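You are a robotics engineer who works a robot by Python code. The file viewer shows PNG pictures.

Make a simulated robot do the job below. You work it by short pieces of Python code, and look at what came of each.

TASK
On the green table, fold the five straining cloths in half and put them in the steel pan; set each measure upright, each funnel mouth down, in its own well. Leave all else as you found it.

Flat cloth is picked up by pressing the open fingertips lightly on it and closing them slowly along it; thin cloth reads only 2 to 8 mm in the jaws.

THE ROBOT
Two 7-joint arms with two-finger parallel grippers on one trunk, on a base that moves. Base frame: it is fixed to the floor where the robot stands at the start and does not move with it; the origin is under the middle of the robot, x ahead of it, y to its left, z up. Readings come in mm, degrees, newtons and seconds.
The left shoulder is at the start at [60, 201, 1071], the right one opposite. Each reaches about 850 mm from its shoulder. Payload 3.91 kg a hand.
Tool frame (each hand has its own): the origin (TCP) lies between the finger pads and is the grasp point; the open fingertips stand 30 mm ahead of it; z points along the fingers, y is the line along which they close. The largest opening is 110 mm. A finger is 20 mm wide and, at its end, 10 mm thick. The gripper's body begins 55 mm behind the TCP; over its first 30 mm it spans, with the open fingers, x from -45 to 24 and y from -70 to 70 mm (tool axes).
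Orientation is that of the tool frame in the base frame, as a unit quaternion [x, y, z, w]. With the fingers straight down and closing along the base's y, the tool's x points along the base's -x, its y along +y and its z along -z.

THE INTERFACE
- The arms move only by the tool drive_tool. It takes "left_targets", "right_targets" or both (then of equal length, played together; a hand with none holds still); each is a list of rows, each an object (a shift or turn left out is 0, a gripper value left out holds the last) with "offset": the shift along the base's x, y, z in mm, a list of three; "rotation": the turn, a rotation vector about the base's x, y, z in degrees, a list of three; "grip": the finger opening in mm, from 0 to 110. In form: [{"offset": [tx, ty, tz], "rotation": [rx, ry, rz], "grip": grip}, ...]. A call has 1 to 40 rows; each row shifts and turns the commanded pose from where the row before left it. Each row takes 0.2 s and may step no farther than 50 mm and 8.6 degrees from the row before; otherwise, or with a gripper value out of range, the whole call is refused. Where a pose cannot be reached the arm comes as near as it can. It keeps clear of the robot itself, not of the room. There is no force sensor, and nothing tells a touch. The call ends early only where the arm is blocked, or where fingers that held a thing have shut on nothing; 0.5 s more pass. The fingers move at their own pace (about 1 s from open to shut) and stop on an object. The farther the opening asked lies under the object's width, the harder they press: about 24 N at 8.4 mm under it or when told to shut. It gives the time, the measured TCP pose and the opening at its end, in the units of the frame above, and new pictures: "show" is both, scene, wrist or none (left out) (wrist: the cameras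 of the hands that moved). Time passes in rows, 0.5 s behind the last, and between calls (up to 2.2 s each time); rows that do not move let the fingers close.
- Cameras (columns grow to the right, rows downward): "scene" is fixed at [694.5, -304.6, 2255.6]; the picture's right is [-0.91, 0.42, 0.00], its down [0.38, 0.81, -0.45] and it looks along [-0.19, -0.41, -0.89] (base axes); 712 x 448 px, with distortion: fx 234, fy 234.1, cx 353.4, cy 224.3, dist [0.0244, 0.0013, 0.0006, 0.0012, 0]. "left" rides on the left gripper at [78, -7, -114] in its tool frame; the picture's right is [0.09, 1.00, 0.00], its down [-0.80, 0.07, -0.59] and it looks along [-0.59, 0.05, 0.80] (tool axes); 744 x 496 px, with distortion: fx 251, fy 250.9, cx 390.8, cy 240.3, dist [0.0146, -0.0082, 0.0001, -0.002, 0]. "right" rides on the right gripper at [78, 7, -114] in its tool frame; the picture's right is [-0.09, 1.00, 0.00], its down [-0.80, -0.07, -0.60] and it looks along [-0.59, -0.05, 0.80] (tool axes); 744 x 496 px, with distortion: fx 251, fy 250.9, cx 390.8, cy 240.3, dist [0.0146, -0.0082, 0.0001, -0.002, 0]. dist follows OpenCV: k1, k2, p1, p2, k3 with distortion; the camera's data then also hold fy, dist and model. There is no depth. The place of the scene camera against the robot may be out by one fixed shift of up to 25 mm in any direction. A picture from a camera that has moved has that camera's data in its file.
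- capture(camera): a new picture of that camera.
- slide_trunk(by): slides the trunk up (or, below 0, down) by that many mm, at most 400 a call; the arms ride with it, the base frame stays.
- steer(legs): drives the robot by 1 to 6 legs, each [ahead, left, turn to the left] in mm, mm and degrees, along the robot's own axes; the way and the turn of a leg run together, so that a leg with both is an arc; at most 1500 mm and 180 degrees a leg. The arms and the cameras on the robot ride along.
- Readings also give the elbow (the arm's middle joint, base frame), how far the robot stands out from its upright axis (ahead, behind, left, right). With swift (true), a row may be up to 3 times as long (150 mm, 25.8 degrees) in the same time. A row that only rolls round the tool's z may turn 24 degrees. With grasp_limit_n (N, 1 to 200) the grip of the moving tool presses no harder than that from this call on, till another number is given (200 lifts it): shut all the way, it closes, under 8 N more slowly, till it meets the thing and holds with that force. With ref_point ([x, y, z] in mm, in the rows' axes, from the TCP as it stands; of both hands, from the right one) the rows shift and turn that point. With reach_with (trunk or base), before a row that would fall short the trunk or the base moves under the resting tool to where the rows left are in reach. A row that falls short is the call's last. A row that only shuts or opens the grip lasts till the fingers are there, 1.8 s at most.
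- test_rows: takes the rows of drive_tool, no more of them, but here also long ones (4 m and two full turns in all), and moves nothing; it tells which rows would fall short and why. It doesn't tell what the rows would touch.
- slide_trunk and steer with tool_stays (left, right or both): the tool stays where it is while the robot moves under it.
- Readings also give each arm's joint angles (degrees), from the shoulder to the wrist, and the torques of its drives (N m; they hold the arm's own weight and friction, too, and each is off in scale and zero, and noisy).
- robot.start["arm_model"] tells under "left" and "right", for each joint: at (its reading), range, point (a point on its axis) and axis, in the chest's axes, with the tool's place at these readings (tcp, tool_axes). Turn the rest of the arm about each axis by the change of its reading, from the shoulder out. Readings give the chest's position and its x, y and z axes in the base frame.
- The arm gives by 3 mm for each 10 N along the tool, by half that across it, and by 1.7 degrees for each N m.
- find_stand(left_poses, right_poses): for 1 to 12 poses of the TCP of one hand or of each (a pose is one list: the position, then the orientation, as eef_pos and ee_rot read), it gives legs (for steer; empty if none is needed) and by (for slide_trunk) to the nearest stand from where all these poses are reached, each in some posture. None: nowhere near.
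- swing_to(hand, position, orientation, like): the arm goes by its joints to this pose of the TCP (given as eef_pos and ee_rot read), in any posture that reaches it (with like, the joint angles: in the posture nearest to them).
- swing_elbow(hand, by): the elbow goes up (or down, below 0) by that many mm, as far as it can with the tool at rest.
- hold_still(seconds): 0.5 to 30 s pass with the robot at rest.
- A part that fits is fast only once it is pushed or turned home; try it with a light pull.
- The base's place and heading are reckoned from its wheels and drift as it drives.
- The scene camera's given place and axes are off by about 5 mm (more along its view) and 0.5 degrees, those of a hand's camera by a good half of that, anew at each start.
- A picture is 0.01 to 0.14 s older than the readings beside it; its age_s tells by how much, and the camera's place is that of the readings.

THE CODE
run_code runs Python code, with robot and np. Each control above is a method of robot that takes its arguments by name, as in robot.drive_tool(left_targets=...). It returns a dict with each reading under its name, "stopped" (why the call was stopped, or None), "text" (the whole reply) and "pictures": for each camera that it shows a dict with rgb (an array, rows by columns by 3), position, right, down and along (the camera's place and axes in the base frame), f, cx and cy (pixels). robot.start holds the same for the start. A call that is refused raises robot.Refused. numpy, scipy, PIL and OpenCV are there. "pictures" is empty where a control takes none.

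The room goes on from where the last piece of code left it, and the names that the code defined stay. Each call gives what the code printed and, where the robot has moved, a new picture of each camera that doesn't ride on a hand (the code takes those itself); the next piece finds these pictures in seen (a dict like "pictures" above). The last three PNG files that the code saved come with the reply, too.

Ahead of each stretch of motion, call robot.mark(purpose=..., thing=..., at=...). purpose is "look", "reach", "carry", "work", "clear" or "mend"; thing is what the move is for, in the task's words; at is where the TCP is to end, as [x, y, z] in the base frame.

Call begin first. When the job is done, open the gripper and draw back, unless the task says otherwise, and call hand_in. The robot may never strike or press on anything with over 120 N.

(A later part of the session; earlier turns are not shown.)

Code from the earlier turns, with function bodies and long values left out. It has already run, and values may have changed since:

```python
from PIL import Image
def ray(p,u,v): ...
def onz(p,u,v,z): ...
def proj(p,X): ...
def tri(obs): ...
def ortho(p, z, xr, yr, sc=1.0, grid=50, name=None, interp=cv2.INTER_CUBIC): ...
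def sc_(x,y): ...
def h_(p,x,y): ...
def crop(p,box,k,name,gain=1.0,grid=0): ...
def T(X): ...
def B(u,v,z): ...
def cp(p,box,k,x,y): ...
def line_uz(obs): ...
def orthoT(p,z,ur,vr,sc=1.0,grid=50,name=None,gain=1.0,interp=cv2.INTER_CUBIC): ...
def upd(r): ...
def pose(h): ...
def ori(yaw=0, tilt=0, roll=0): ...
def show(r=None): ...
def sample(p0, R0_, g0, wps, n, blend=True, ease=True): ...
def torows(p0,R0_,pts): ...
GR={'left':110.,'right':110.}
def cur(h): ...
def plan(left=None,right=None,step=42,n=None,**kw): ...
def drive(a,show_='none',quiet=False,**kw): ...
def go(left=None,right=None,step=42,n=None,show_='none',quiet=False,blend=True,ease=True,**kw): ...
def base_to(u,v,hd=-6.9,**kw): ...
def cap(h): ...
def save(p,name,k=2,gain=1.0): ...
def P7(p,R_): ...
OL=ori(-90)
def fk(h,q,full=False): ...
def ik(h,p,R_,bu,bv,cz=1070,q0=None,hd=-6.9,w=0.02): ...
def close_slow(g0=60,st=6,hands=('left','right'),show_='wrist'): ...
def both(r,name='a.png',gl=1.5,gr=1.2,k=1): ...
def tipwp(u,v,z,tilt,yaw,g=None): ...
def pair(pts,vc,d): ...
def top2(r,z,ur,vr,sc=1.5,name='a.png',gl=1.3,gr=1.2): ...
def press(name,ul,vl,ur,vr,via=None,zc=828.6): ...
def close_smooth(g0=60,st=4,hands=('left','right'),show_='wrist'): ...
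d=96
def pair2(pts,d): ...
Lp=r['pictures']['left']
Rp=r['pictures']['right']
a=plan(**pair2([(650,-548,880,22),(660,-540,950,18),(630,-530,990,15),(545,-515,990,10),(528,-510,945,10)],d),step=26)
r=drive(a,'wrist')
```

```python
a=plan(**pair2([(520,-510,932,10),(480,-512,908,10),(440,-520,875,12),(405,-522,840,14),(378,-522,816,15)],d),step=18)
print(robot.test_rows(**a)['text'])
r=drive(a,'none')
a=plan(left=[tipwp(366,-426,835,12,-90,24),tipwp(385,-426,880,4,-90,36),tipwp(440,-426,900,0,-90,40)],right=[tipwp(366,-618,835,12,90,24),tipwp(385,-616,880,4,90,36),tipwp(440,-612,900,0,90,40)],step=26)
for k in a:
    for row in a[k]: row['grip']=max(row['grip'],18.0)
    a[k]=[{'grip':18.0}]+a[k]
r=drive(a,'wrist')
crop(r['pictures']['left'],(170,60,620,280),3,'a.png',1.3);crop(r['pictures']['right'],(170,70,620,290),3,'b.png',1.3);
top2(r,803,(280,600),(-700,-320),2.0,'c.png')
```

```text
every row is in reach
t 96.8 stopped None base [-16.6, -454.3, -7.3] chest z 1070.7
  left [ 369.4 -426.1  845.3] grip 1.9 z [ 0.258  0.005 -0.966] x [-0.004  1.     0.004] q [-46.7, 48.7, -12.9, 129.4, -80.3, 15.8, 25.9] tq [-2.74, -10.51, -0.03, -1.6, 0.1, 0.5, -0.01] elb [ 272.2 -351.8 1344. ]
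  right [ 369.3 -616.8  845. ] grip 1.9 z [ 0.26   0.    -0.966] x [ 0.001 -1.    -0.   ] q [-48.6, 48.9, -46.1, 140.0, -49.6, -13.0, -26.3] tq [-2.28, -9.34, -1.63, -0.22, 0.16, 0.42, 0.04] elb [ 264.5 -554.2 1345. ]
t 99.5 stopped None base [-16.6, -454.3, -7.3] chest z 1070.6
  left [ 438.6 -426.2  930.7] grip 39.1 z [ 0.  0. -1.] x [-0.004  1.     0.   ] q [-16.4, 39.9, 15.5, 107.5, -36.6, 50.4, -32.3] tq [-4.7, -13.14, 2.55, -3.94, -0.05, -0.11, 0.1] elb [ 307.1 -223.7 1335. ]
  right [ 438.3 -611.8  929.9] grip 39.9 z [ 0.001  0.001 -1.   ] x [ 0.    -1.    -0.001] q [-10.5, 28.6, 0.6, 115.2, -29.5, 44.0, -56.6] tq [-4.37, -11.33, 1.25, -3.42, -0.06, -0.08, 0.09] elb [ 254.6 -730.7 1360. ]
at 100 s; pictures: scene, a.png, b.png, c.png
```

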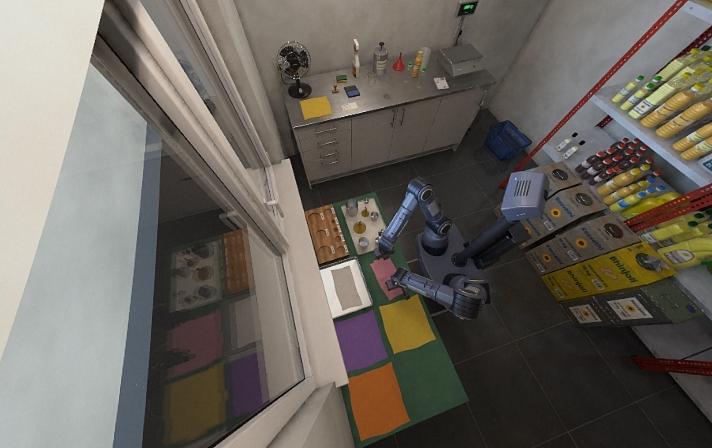

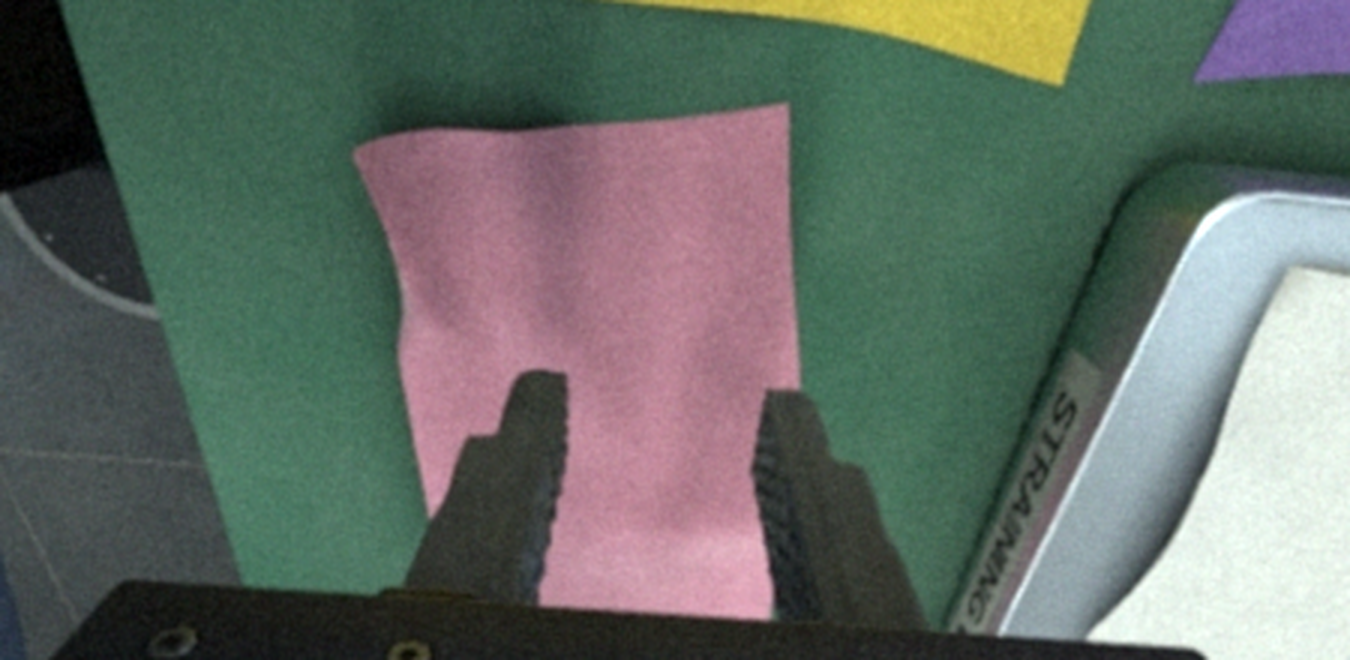

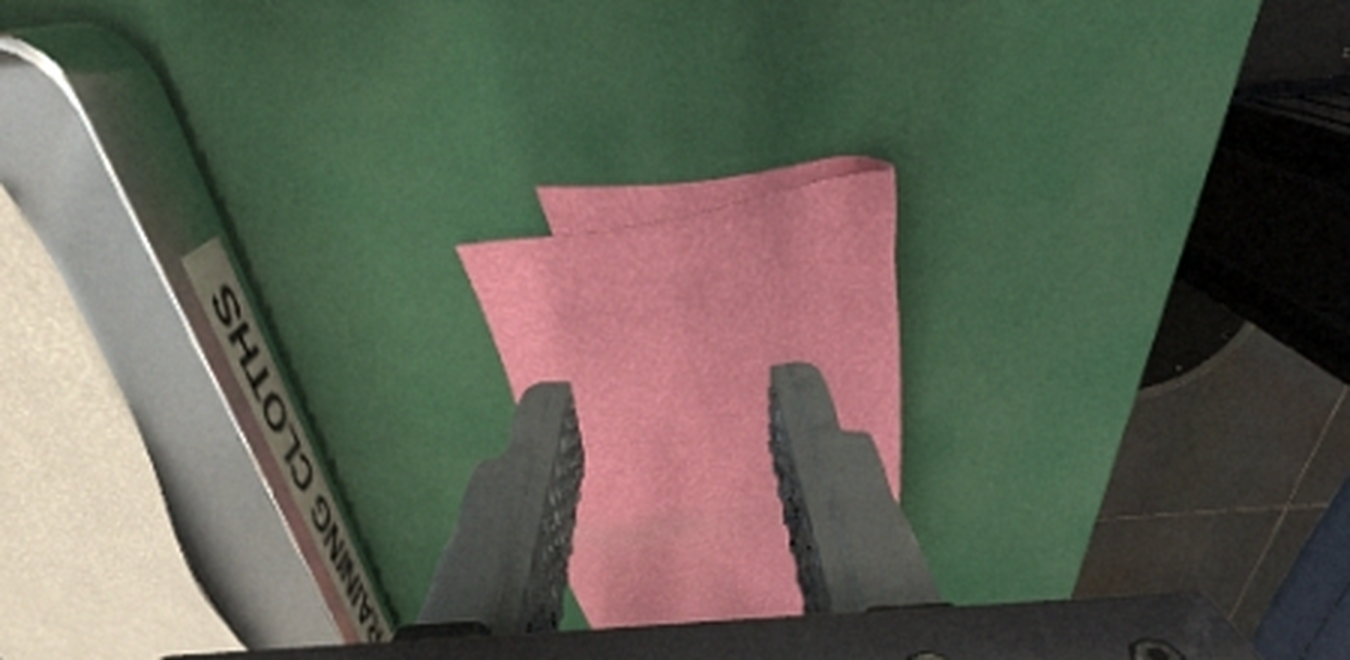

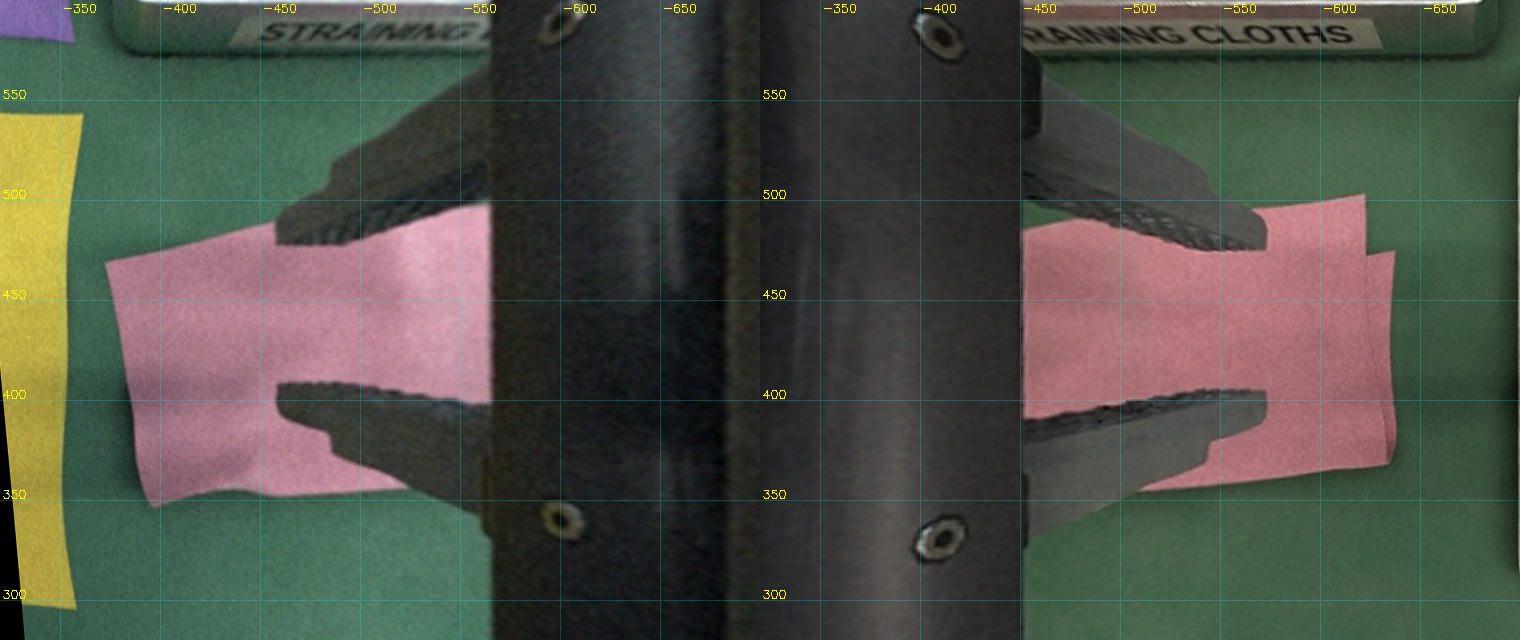

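```python
robot.mark(purpose='mend',thing='pink straining cloth: open it out by its top corners',at=list(B(484.5,-583,831)))
OLy=ori(-80); ORy=ori(7.5)
a=plan(left=[(B(435,-405,900),OLy,56),(B(432,-397,875),OLy,56)],right=[(B(484.5,-590,890),ORy,56),(B(484.5,-583,875),ORy,56)],step=45)
print(robot.test_rows(**a)['text'])
r=drive(a,'none',quiet=True)
a=plan(right=[(B(484.5,-583,840),ORy)],n=2); dz=-11.6
a['right_targets']+=[{'offset':[0,0,dz*0.55]},{'offset':[0,0,dz*0.27]},{'offset':[0,0,dz*0.18]}]
r=drive(a,'wrist')
P=[r['pictures']['right']]
for g in (48,40,32,24,14,0):
    r=drive({'right_targets':[{'grip':float(g)}]},'wrist',quiet=True); P.append(r['pictures']['right']); print(r['right_grip_width'],r['right_joint torques'][3:])
ims=[orthoT(p,802,(420,530),(-660,-500),2.4,50,None,1.3) for p in P]
Image.fromarray(np.vstack([np.hstack(ims[:4]),np.hstack(ims[4:]+[ims[0]*0])])).save('a.png')
crop(P[-1],(170,70,620,290),3,'b.png',1.3);
orthoT(cap('left'),803,(280,600),(-700,-320),2.0,50,'c.png',1.3);
```

```text
every row is in reach
t 103.7 stopped None base [-16.6, -454.3, -7.3] chest z 1070.8
  left [ 431.2 -396.5  875.1] grip 57.0 z [ 0.  0. -1.] x [-0.177  0.984  0.   ] q [-15.5, 43.6, 8.4, 112.8, -40.6, 39.3, -22.1] tq [-4.32, -12.45, 2.33, -3.47, 0.01, -0.07, 0.04] elb [ 323.  -229.9 1322. ]
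  right [ 483.8 -582.4  831.4] grip 56.2 z [ 0.    -0.002 -1.   ] x [-0.991 -0.134  0.   ] q [-22.5, 50.4, -17.8, 105.3, -12.4, 29.9, 13.3] tq [-4.06, -10.7, 0.73, -2.26, 0.17, -0.08, 0.08] elb [ 336.1 -638.2 1308. ]
47.5 [-2.17, -0.01, -0.11, 0.09]
40.3 [-1.92, 0.03, -0.07, 0.06]
31.2 [-1.79, 0.07, -0.04, 0.08]
24.3 [-1.26, 0.1, 0.26, 0.07]
15.6 [-1.62, 0.01, -0.09, 0.04]
6.8 [-1.38, -0.05, -0.27, -0.01]
at 109 s; pictures: scene, a.png, b.png, c.png
```

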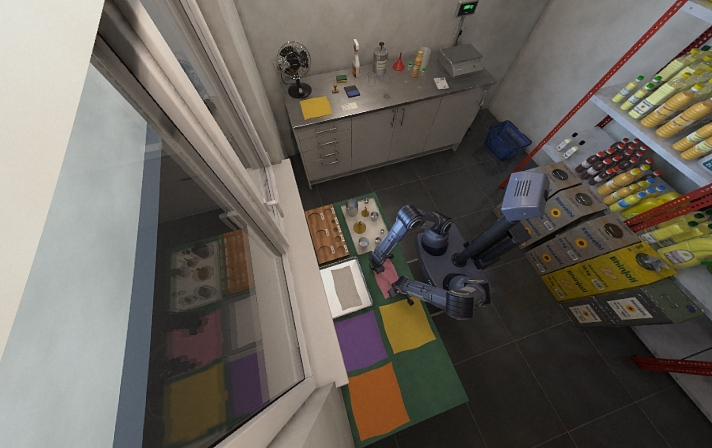

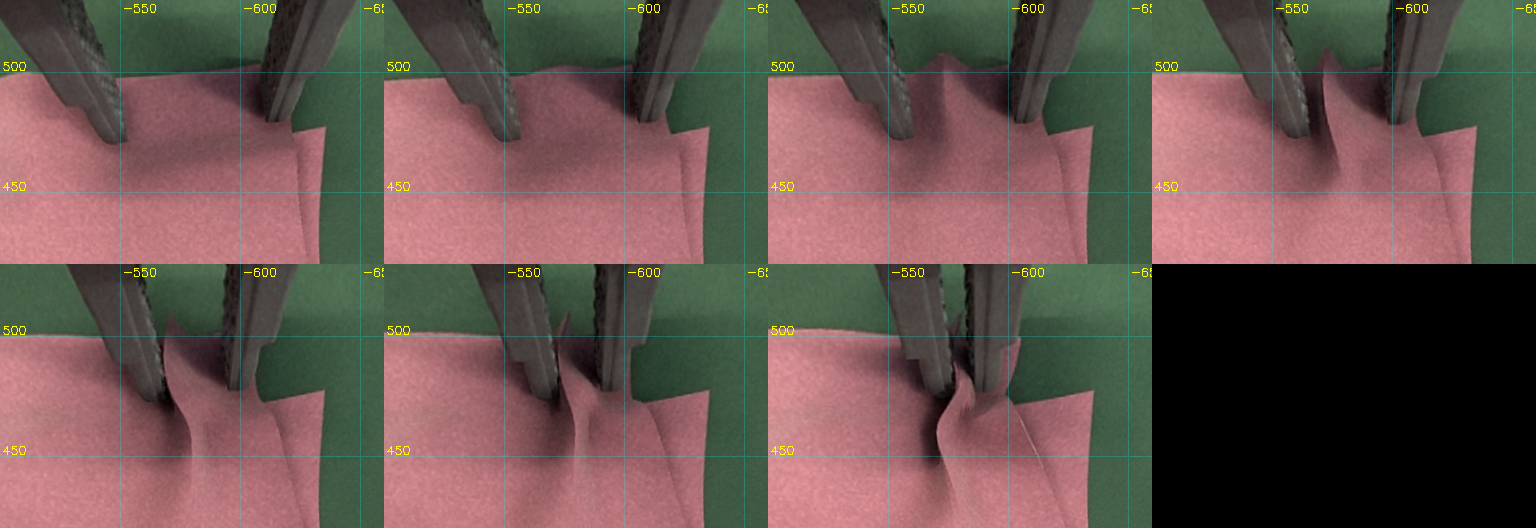

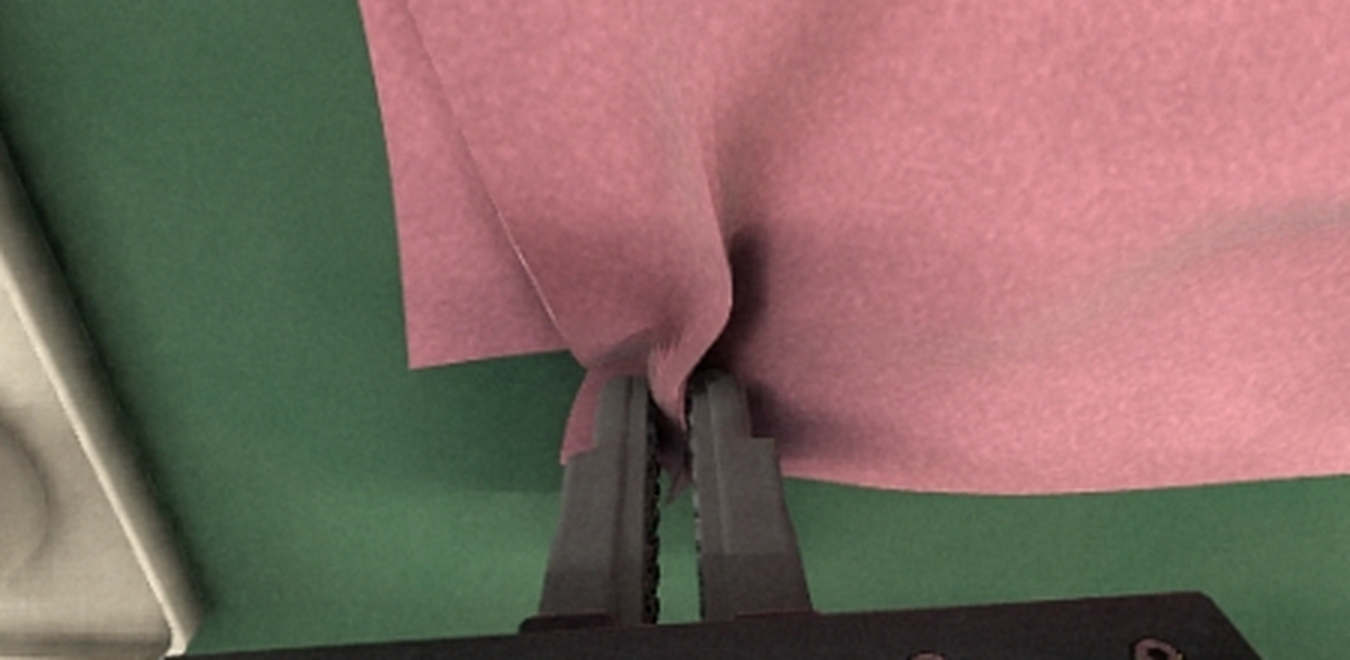

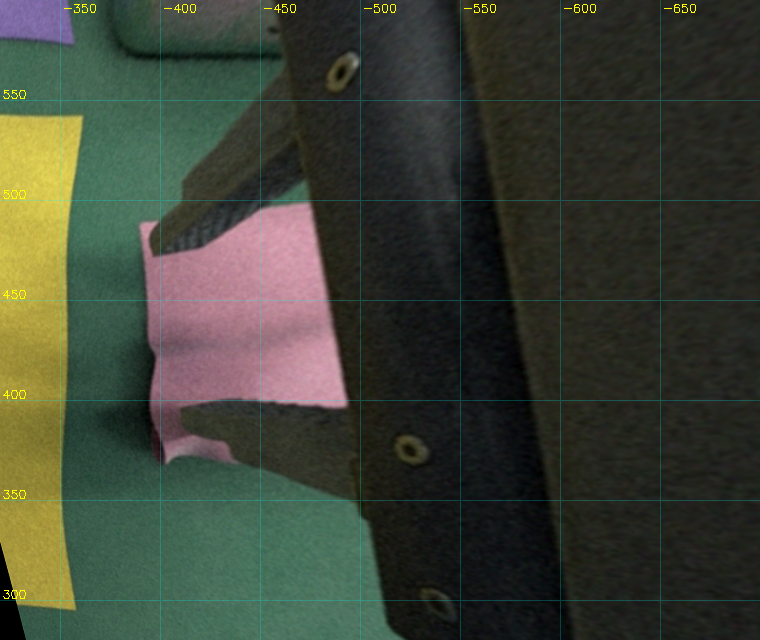

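```python
Lp=cap('left'); crop(Lp,(250,110,520,270),5,'a.png',1.4); save(P[-1],'b.png',2,1.3); crop(cap('scene'),(350,240,430,320),10,'c.png',1.3);
```

```text
at 109 s; pictures: a.png, b.png, c.png
```

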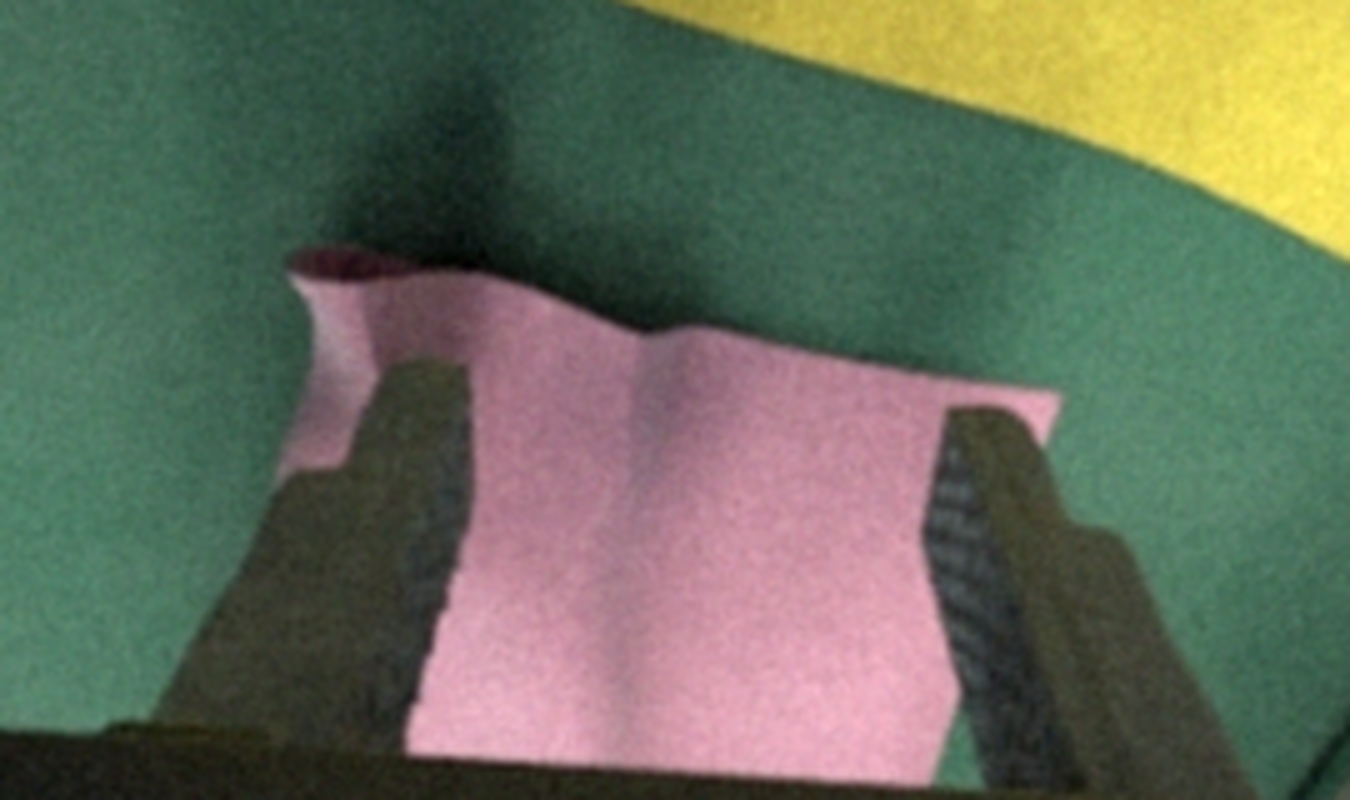

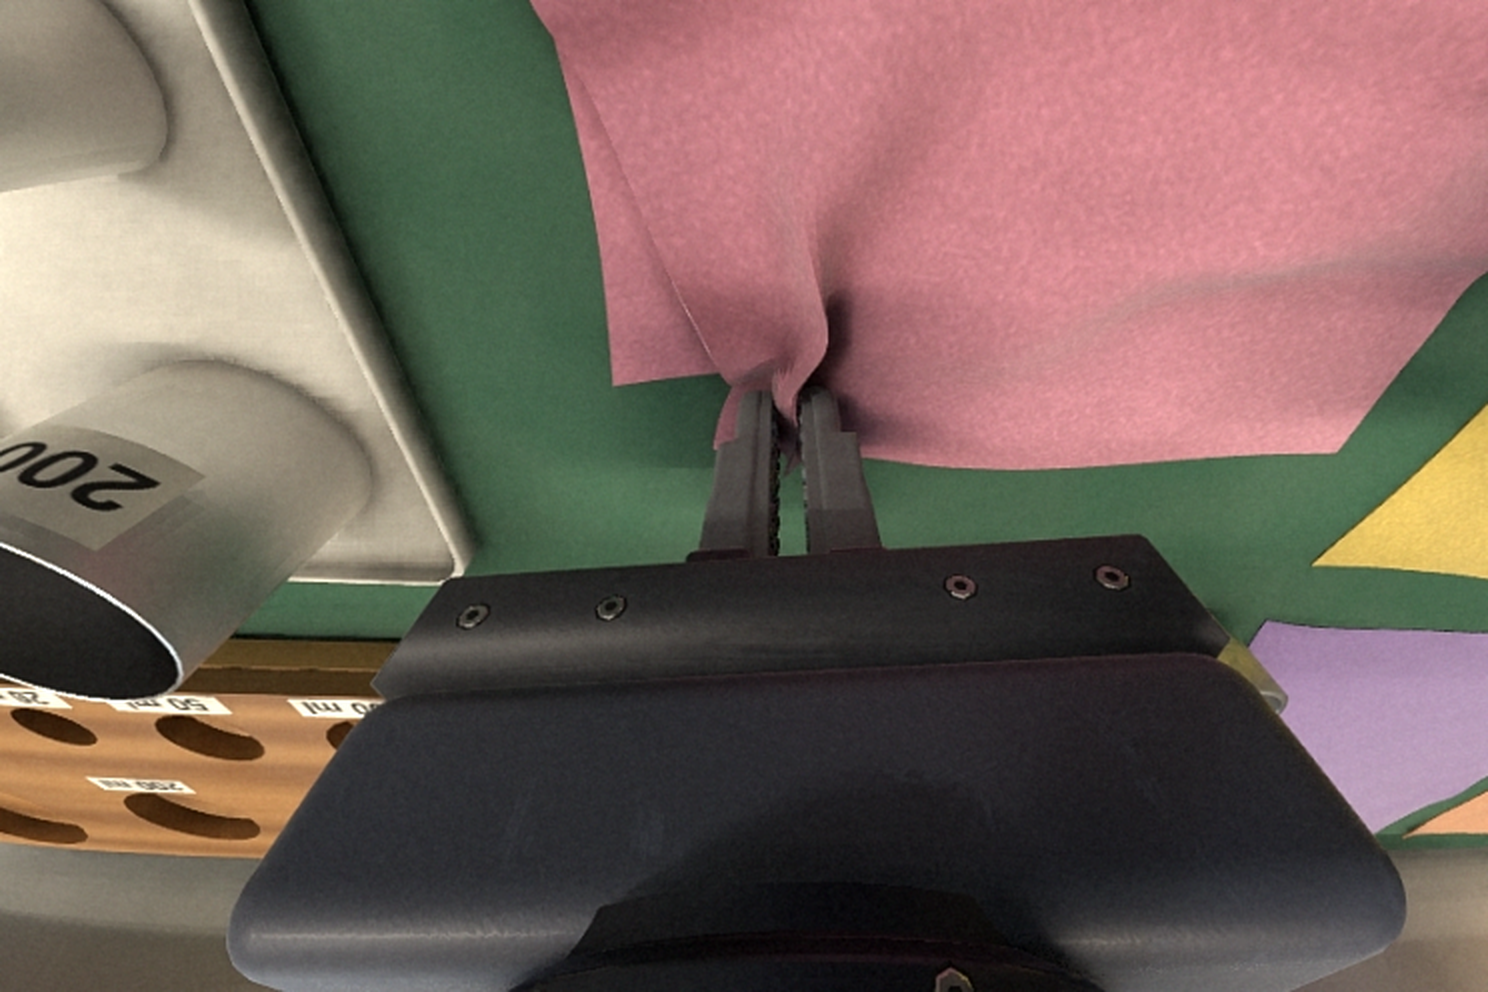

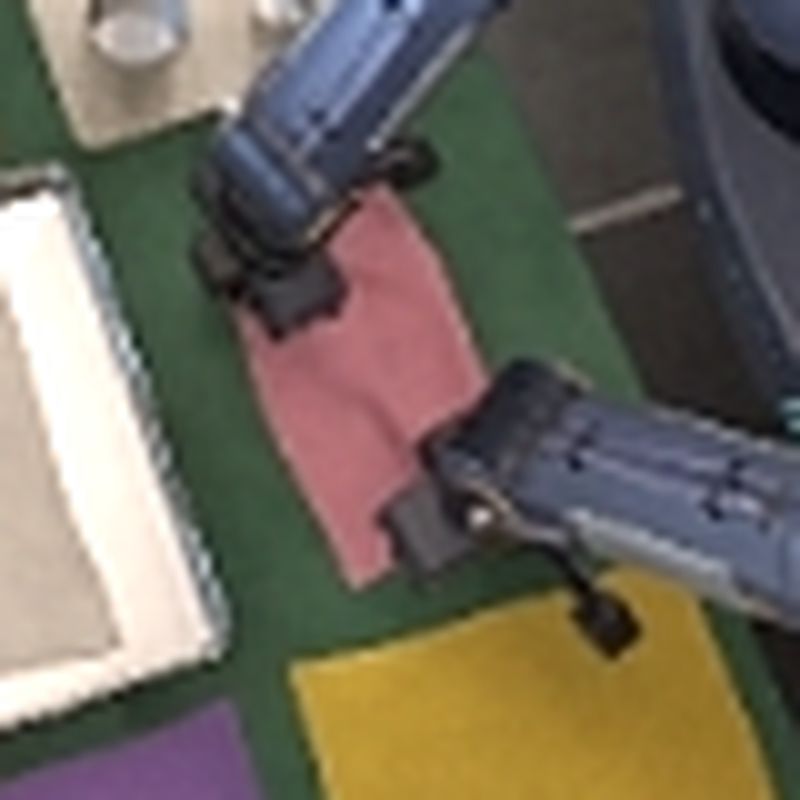

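```python
OLy=ori(-84)
a=plan(left=[(B(464,-409,858),OLy,38),(B(464,-409,840),OLy,38)],n=3); dz=-11.6
for row in a['left_targets'][1:]: row['grip']=38.0
a['left_targets']+=[{'offset':[0,0,dz*0.55]},{'offset':[0,0,dz*0.27]},{'offset':[0,0,dz*0.18]}]
r=drive(a,'wrist')
P=[r['pictures']['left']]
for g in (30,22,14,0):
    r=drive({'left_targets':[{'grip':float(g)}]},'wrist',quiet=True); P.append(r['pictures']['left']); print(r['left_grip_width'],r['left_joint torques'][3:])
ims=[orthoT(p,802,(390,520),(-470,-360),2.7,50,None,1.4) for p in P]
Image.fromarray(np.hstack(ims)).save('a.png')
crop(P[-1],(250,110,520,270),5,'b.png',1.4);
```

```text
t 110.2 stopped None base [-16.6, -454.3, -7.3] chest z 1070.9
  left [ 464.  -408.7  831.5] grip 38.0 z [-0.003 -0.    -1.   ] x [-0.106  0.994 -0.   ] q [-14.1, 53.2, 7.4, 104.6, -43.2, 37.8, -26.5] tq [-3.78, -10.8, 1.81, -2.27, 0.01, -0.3, 0.07] elb [ 361.3 -247.4 1284. ]
  right [ 483.8 -582.   832.6] grip 6.8 z [ 0.006 -0.001 -1.   ] x [-0.99  -0.138 -0.006] q [-22.7, 50.2, -17.9, 105.6, -12.5, 29.5, 13.4] tq [-3.36, -10.09, -0.09, -1.68, 0.02, 0.01, 0.03] elb [ 335.1 -638.4 1309. ]
28.9 [-3.15, -0.4, -0.47, 0.06]
21.7 [-3.12, -0.36, -0.58, 0.12]
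12.9 [-2.98, -0.43, -0.39, 0.09]
4.6 [-2.77, -0.3, -0.21, 0.06]
at 119 s; pictures: scene, a.png, b.png
```

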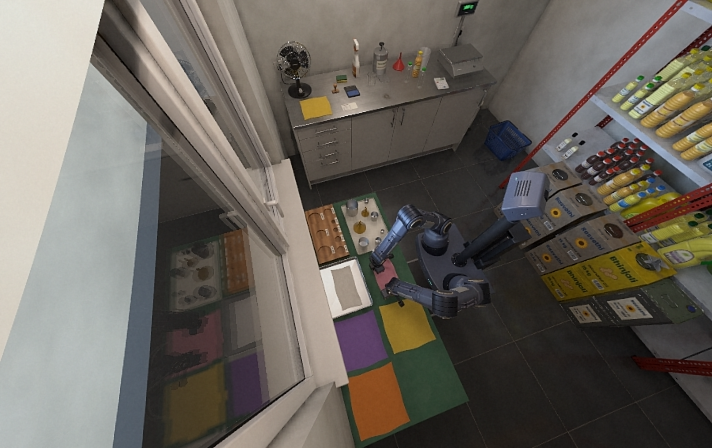

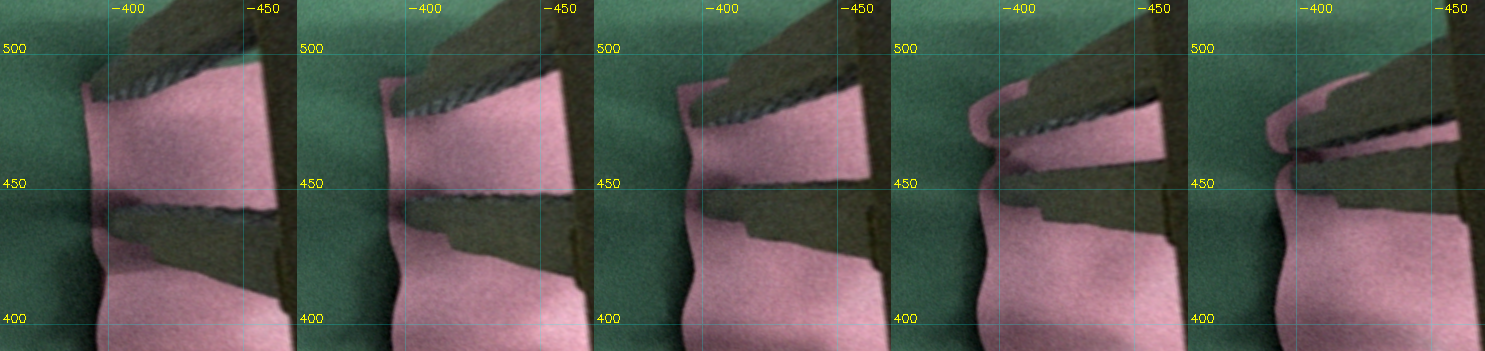

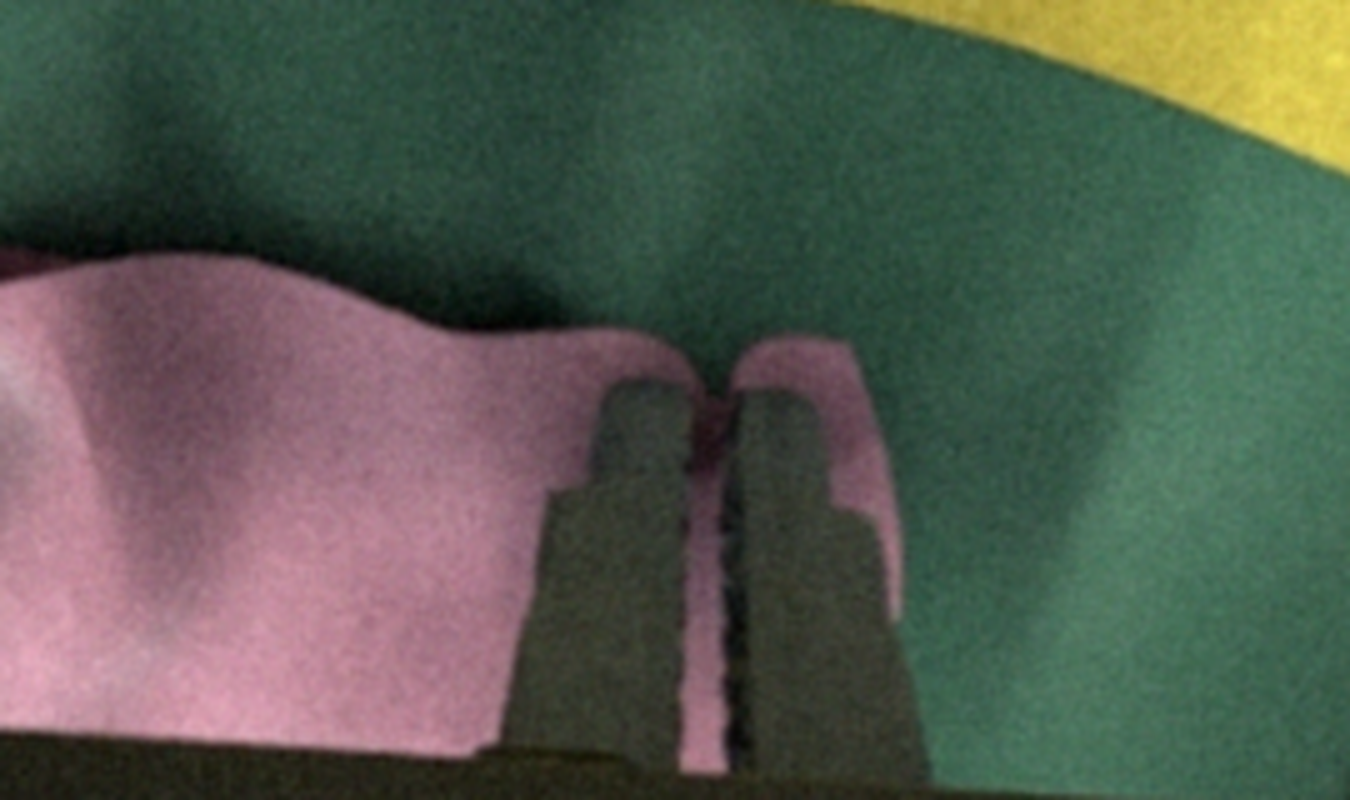

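```python
r=go(left=[(B(455,-410,860),ori(-87)),(B(420,-411,910),OL)],right=[(B(470,-582,860),ori(4)),(B(424,-582,915),ori(0))],step=16,show_='wrist')
save(r['pictures']['left'],'a.png',2,1.4);save(r['pictures']['right'],'b.png',2,1.2)
```

```text
STOPPED stopped in row 4 (left hand): the held thing left the tool; the commanded pose is now the measured one
time_s: 119.8
left_eef_pos: [395.5, -460.8, 867.1]
left_ee_rot: [0.733, 0.68, 0.001, 0.0]
left_grip_width: 0.0
left_joint angles: [-15.0, 47.1, 10.0, 108.4, -41.9, 40.9, -28.8]
left_joint torques: [-4.53, -14.24, 2.86, -3.11, 0.09, 0.07, 0.04]
left_elbow: [307.0, -275.0, 1309.0]
right_eef_pos: [387.0, -632.6, 869.9]
right_ee_rot: [0.031, 1.0, -0.001, -0.001]
right_grip_width: 2.3
right_joint angles: [-27.3, 43.2, -20.1, 110.8, -11.4, 32.6, 18.1]
right_joint torques: [-4.45, -13.24, 0.42, -3.7, 0.12, -0.06, 0.03]
right_elbow: [222.0, -674.0, 1339.0]
left joints allow a turn about the tool's z o
t 119.8 stopped stopped in row 4 (left hand): the held thing left the tool; the commanded pose is now the measured one base [-16.6, -454.3, -7.3] chest z 1070.6
  left [ 448.  -409.9  867.1] grip 0.0 z [ 0.001  0.002 -1.   ] x [-0.045  0.999  0.001] q [-15.0, 47.1, 10.0, 108.4, -41.9, 40.9, -28.8] tq [-4.53, -14.24, 2.86, -3.11, 0.09, 0.07, 0.04] elb [ 337.8 -236.1 1309. ]
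  right [ 460.2 -581.5  869.9] grip 2.3 z [-0.002 -0.002 -1.   ] x [-0.998 -0.058  0.002] q [-27.3, 43.2, -20.1, 110.8, -11.4, 32.6, 18.1] tq [-4.45, -13.24, 0.42, -3.7, 0.12, -0.06, 0.03] elb [ 301.4 -642.4 1339. ]
at 120 s; pictures: scene, a.png, b.png
```

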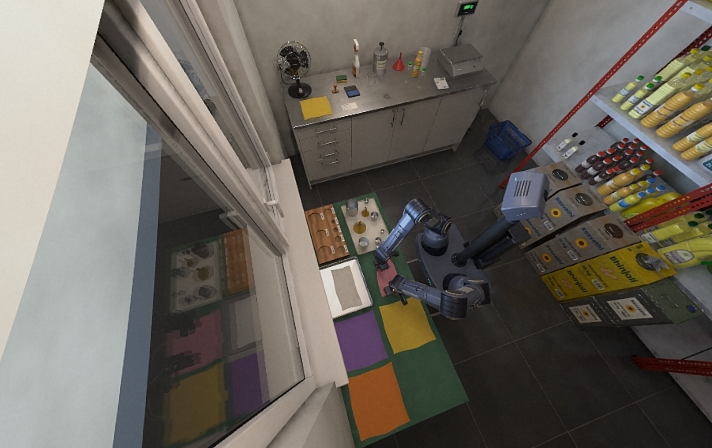

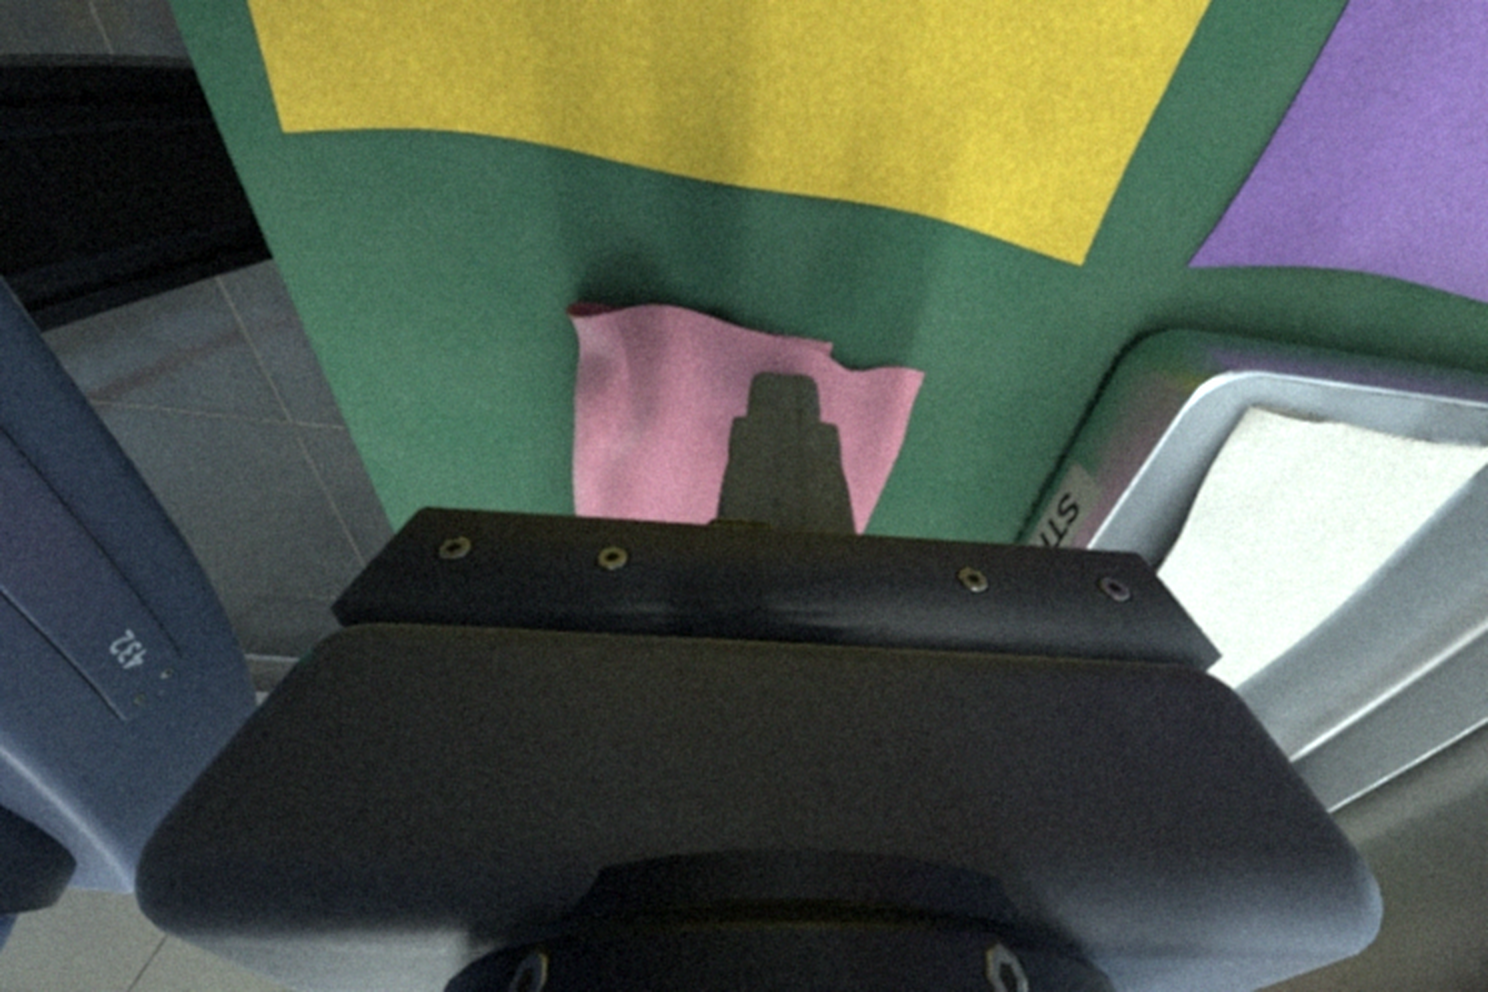

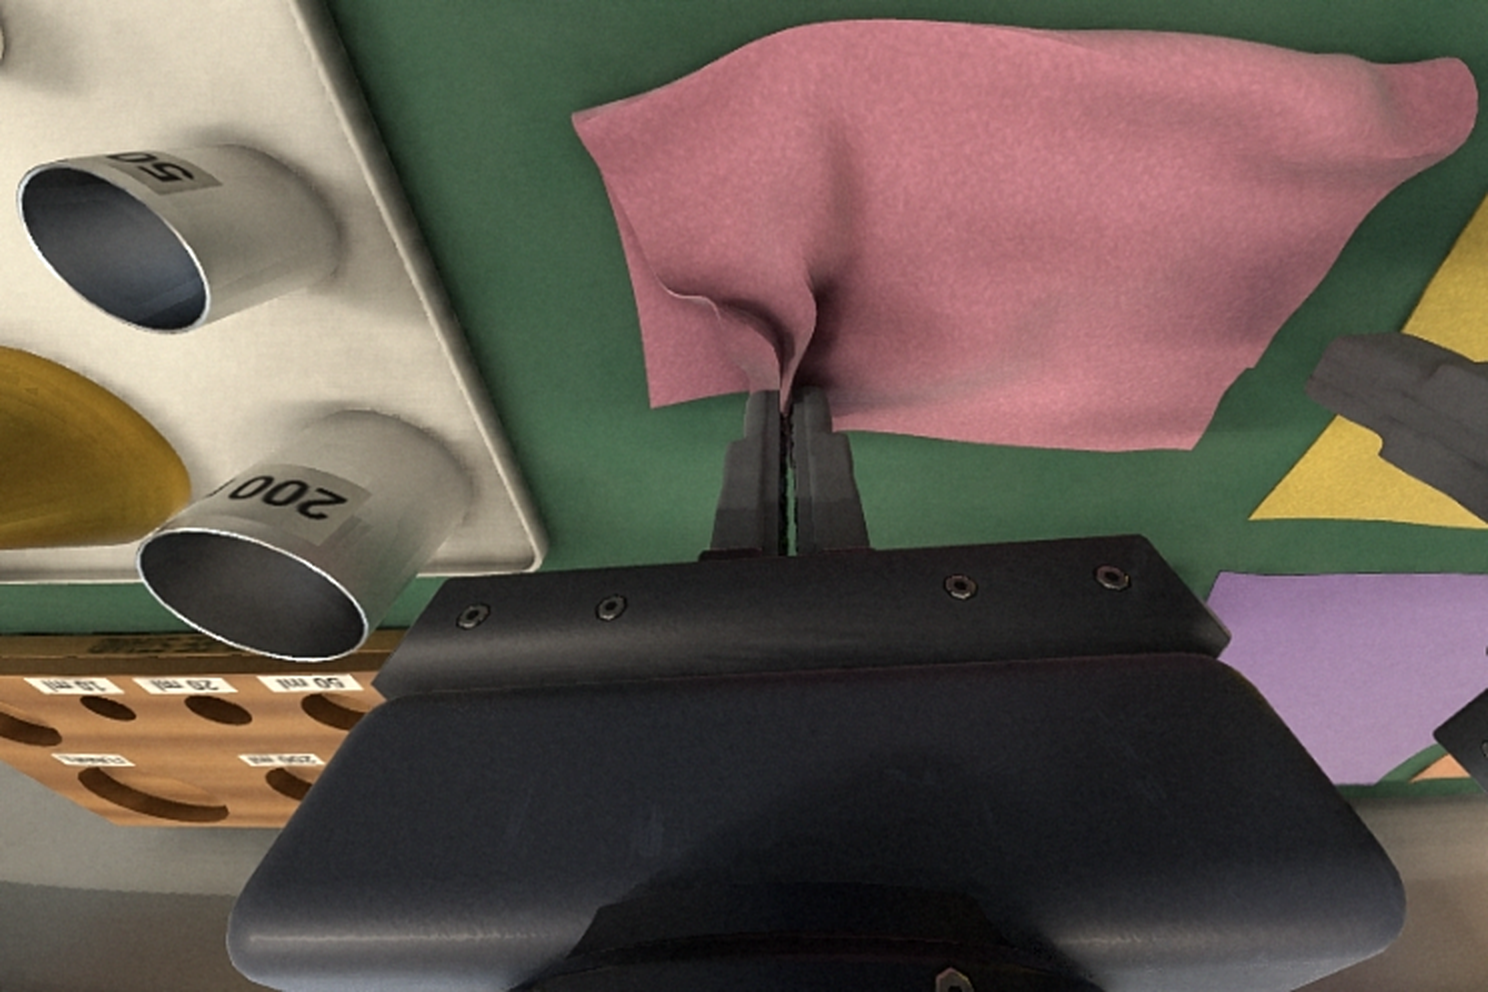

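```python
Lp=r['pictures']['left'];Rp=r['pictures']['right']
print('top corner',T(tri([h_(Lp,923,372),h_(Rp,1192,449)])[0]),T(onz(*h_(Lp,923,372),802)))
print('bottom corner',T(tri([h_(Lp,832,342),h_(Rp,1254,368)])[0]),T(onz(*h_(Lp,832,342),802)))
top2(r,802,(300,580),(-700,-320),2.0,'c.png')
```

```text
top corner [ 503.5 -406.6  800.7] [ 502.2 -405.7  802. ]
bottom corner [ 466.5 -399.4  800.9] [ 465.3 -398.7  802. ]
at 120 s; pictures: c.png
```

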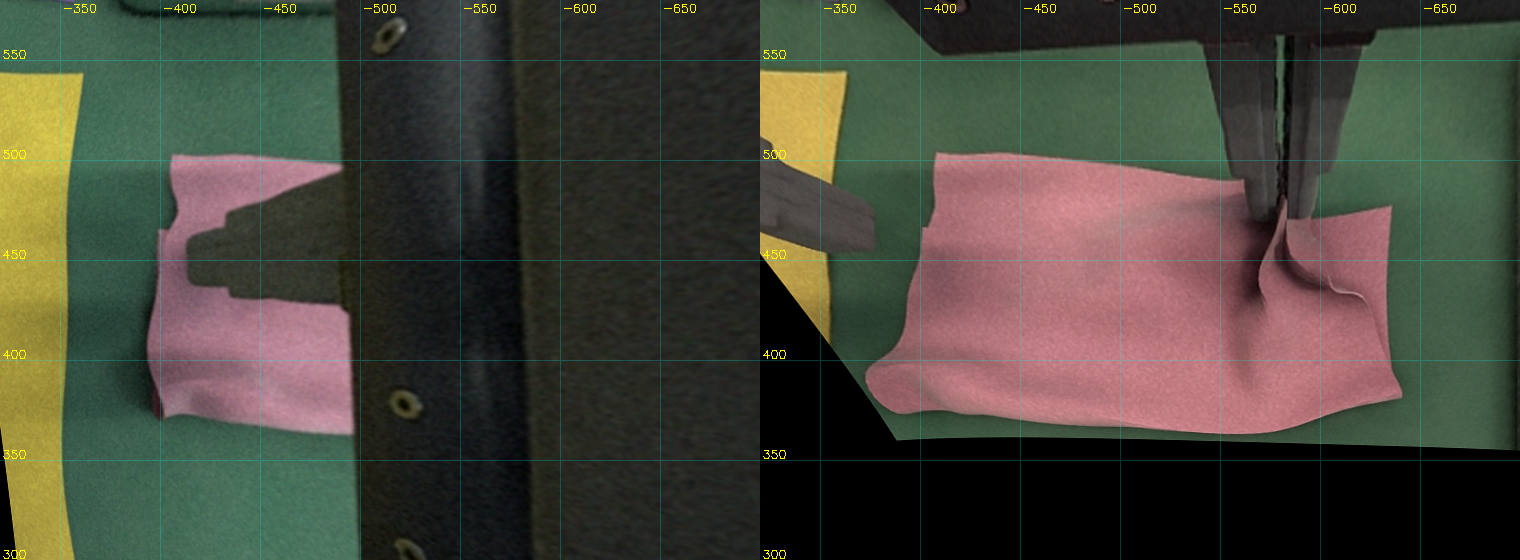

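```python
def tipw(u,v,z,yaw=0,tilt=0,roll=0,g=None):
    R_=ori(yaw,tilt,roll); return (B(u,v,z)-30*R_.as_matrix()[:,2],R_,g)
GR['left']=0.0
a=plan(left=[tipw(470,-420,850,-45,g=40),tipw(486,-444,845,0,g=56),tipw(486.5,-447,812,0,g=56)],right=[tipw(461,-581.5,839,3,0,20),tipw(461,-581.5,838,3,0,22)],step=44)
dz=-13.6
a['left_targets']+=[{'offset':[0,0,dz*0.55]},{'offset':[0,0,dz*0.27]},{'offset':[0,0,dz*0.18]}]
for row in a['left_targets'][-6:]: row['grip']=56.0
a['right_targets']+=[{},{},{}]
# let the right hand finish its lean early
pr=plan(right=[tipw(461,-581.5,838,3,0,22)],n=6)['right_targets']; a['right_targets']=pr+[{}]*(len(a['left_targets'])-6)
t=robot.test_rows(**a)['text']; print(len(a['left_targets']),t)
if 'every row' in t:
    r=drive(a,'wrist')
    save(r['pictures']['left'],'a.png',2,1.4)
```

```text
17 every row is in reach
t 123.6 stopped None base [-16.6, -454.3, -7.3] chest z 1070.8
  left [ 486.7 -447.8  831.1] grip 55.9 z [ 0.002  0.    -1.   ] x [-1.    -0.002 -0.002] q [-30.2, 57.8, -9.3, 96.5, -17.9, 35.8, 40.6] tq [-4.86, -12.19, 0.68, -3.24, 0.06, -0.33, 0.1] elb [ 345.  -328.9 1290. ]
  right [ 460.7 -593.5  866.2] grip 2.3 z [-0.001  0.376 -0.927] x [-0.999 -0.048 -0.018] q [3.7, 38.8, 1.5, 112.1, 2.1, 29.3, -7.7] tq [-4.67, -12.96, 2.08, -2.8, 0.27, 0.1, 0.05] elb [ 306.6 -760.7 1314. ]
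at 124 s; pictures: scene, a.png
```

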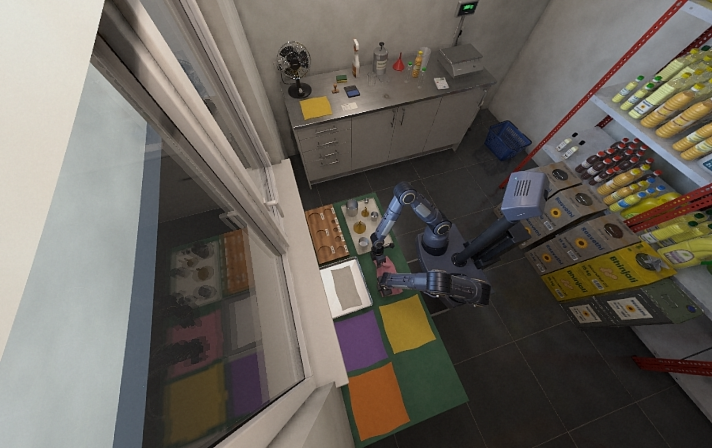

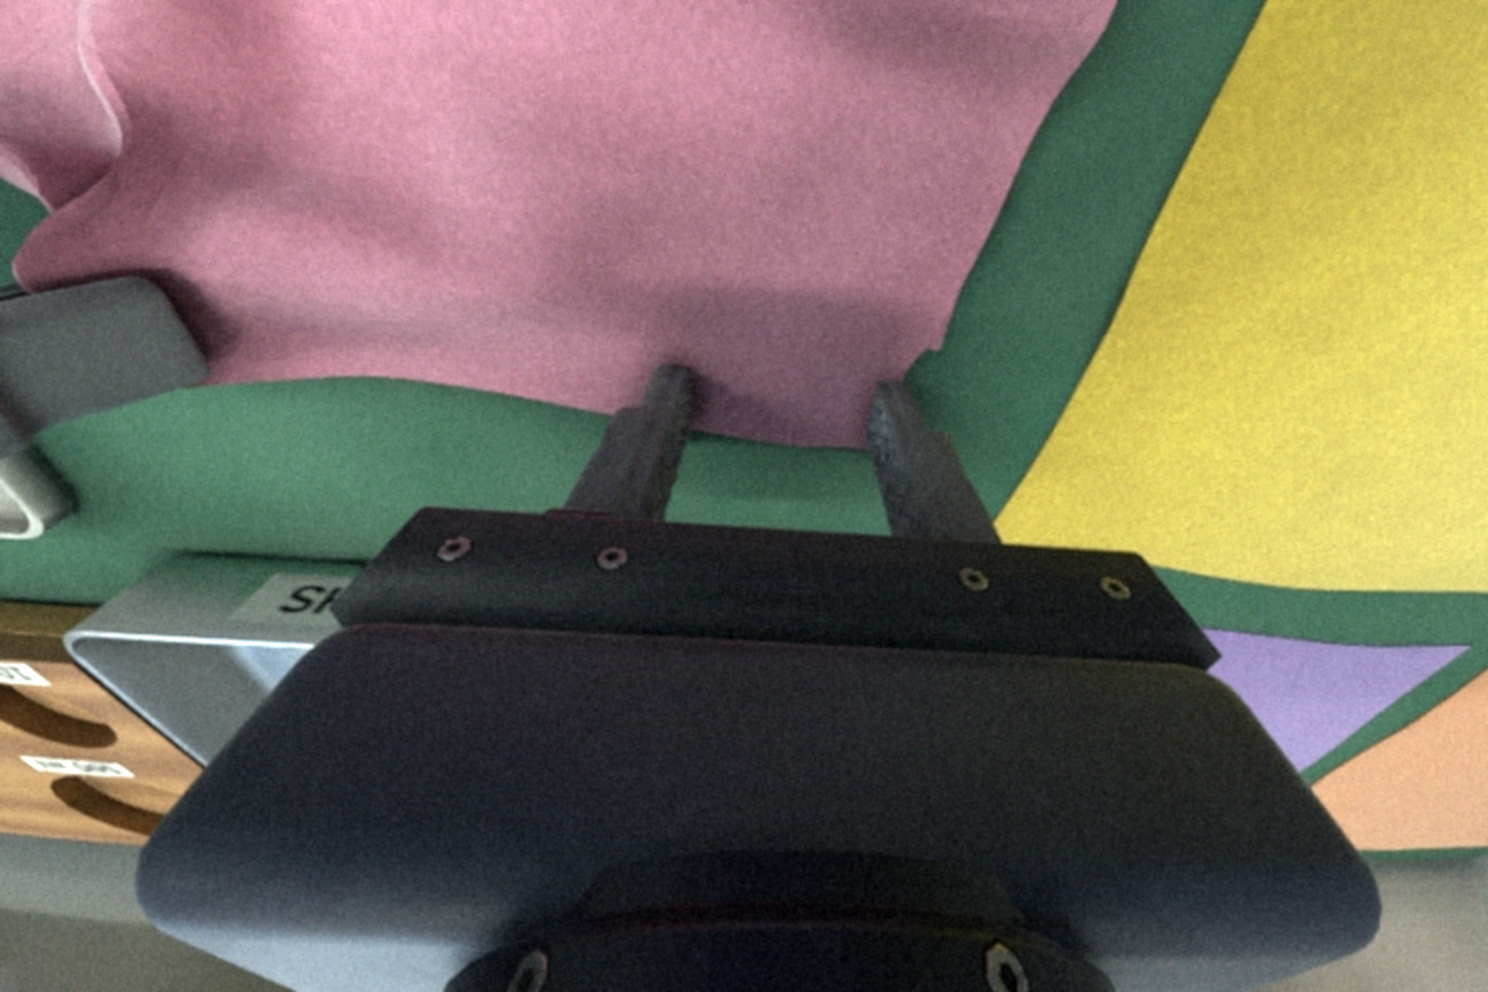

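```python
pr=plan(right=[tipw(476,-576,822,3,0,25)],n=6,ease=False)['right_targets']
a={'left_targets':[{'grip':float(g),'offset':[0,0,-0.01]} for g in (52,48,44,40,36,32,28,24,20,16,12)]+[{'grip':0.0},{}]}
a['right_targets']=pr+[{}]*(len(a['left_targets'])-6)
t=robot.test_rows(**a)['text']; print(t)
r=drive(a,'wrist')
save(r['pictures']['left'],'a.png',2,1.4)
```

```text
every row is in reach
t 128.0 stopped None base [-16.6, -454.3, -7.3] chest z 1070.7
  left [ 487.6 -445.7  831.2] grip 2.3 z [-0.     0.008 -1.   ] x [-1.    -0.004  0.   ] q [-30.4, 57.9, -9.5, 96.2, -18.0, 36.3, 40.6] tq [-5.69, -12.31, 2.44, -3.21, 0.37, -0.68, 0.06] elb [ 345.  -328.9 1289. ]
  right [ 476.  -589.2  849.1] grip 2.3 z [ 0.     0.423 -0.906] x [-0.999 -0.048 -0.023] q [7.7, 43.1, 4.5, 108.5, 3.8, 29.0, -11.2] tq [-5.01, -14.31, 2.32, -2.57, 0.31, 0.11, 0.06] elb [ 324.1 -771.7 1292. ]
at 128 s; pictures: scene, a.png
```

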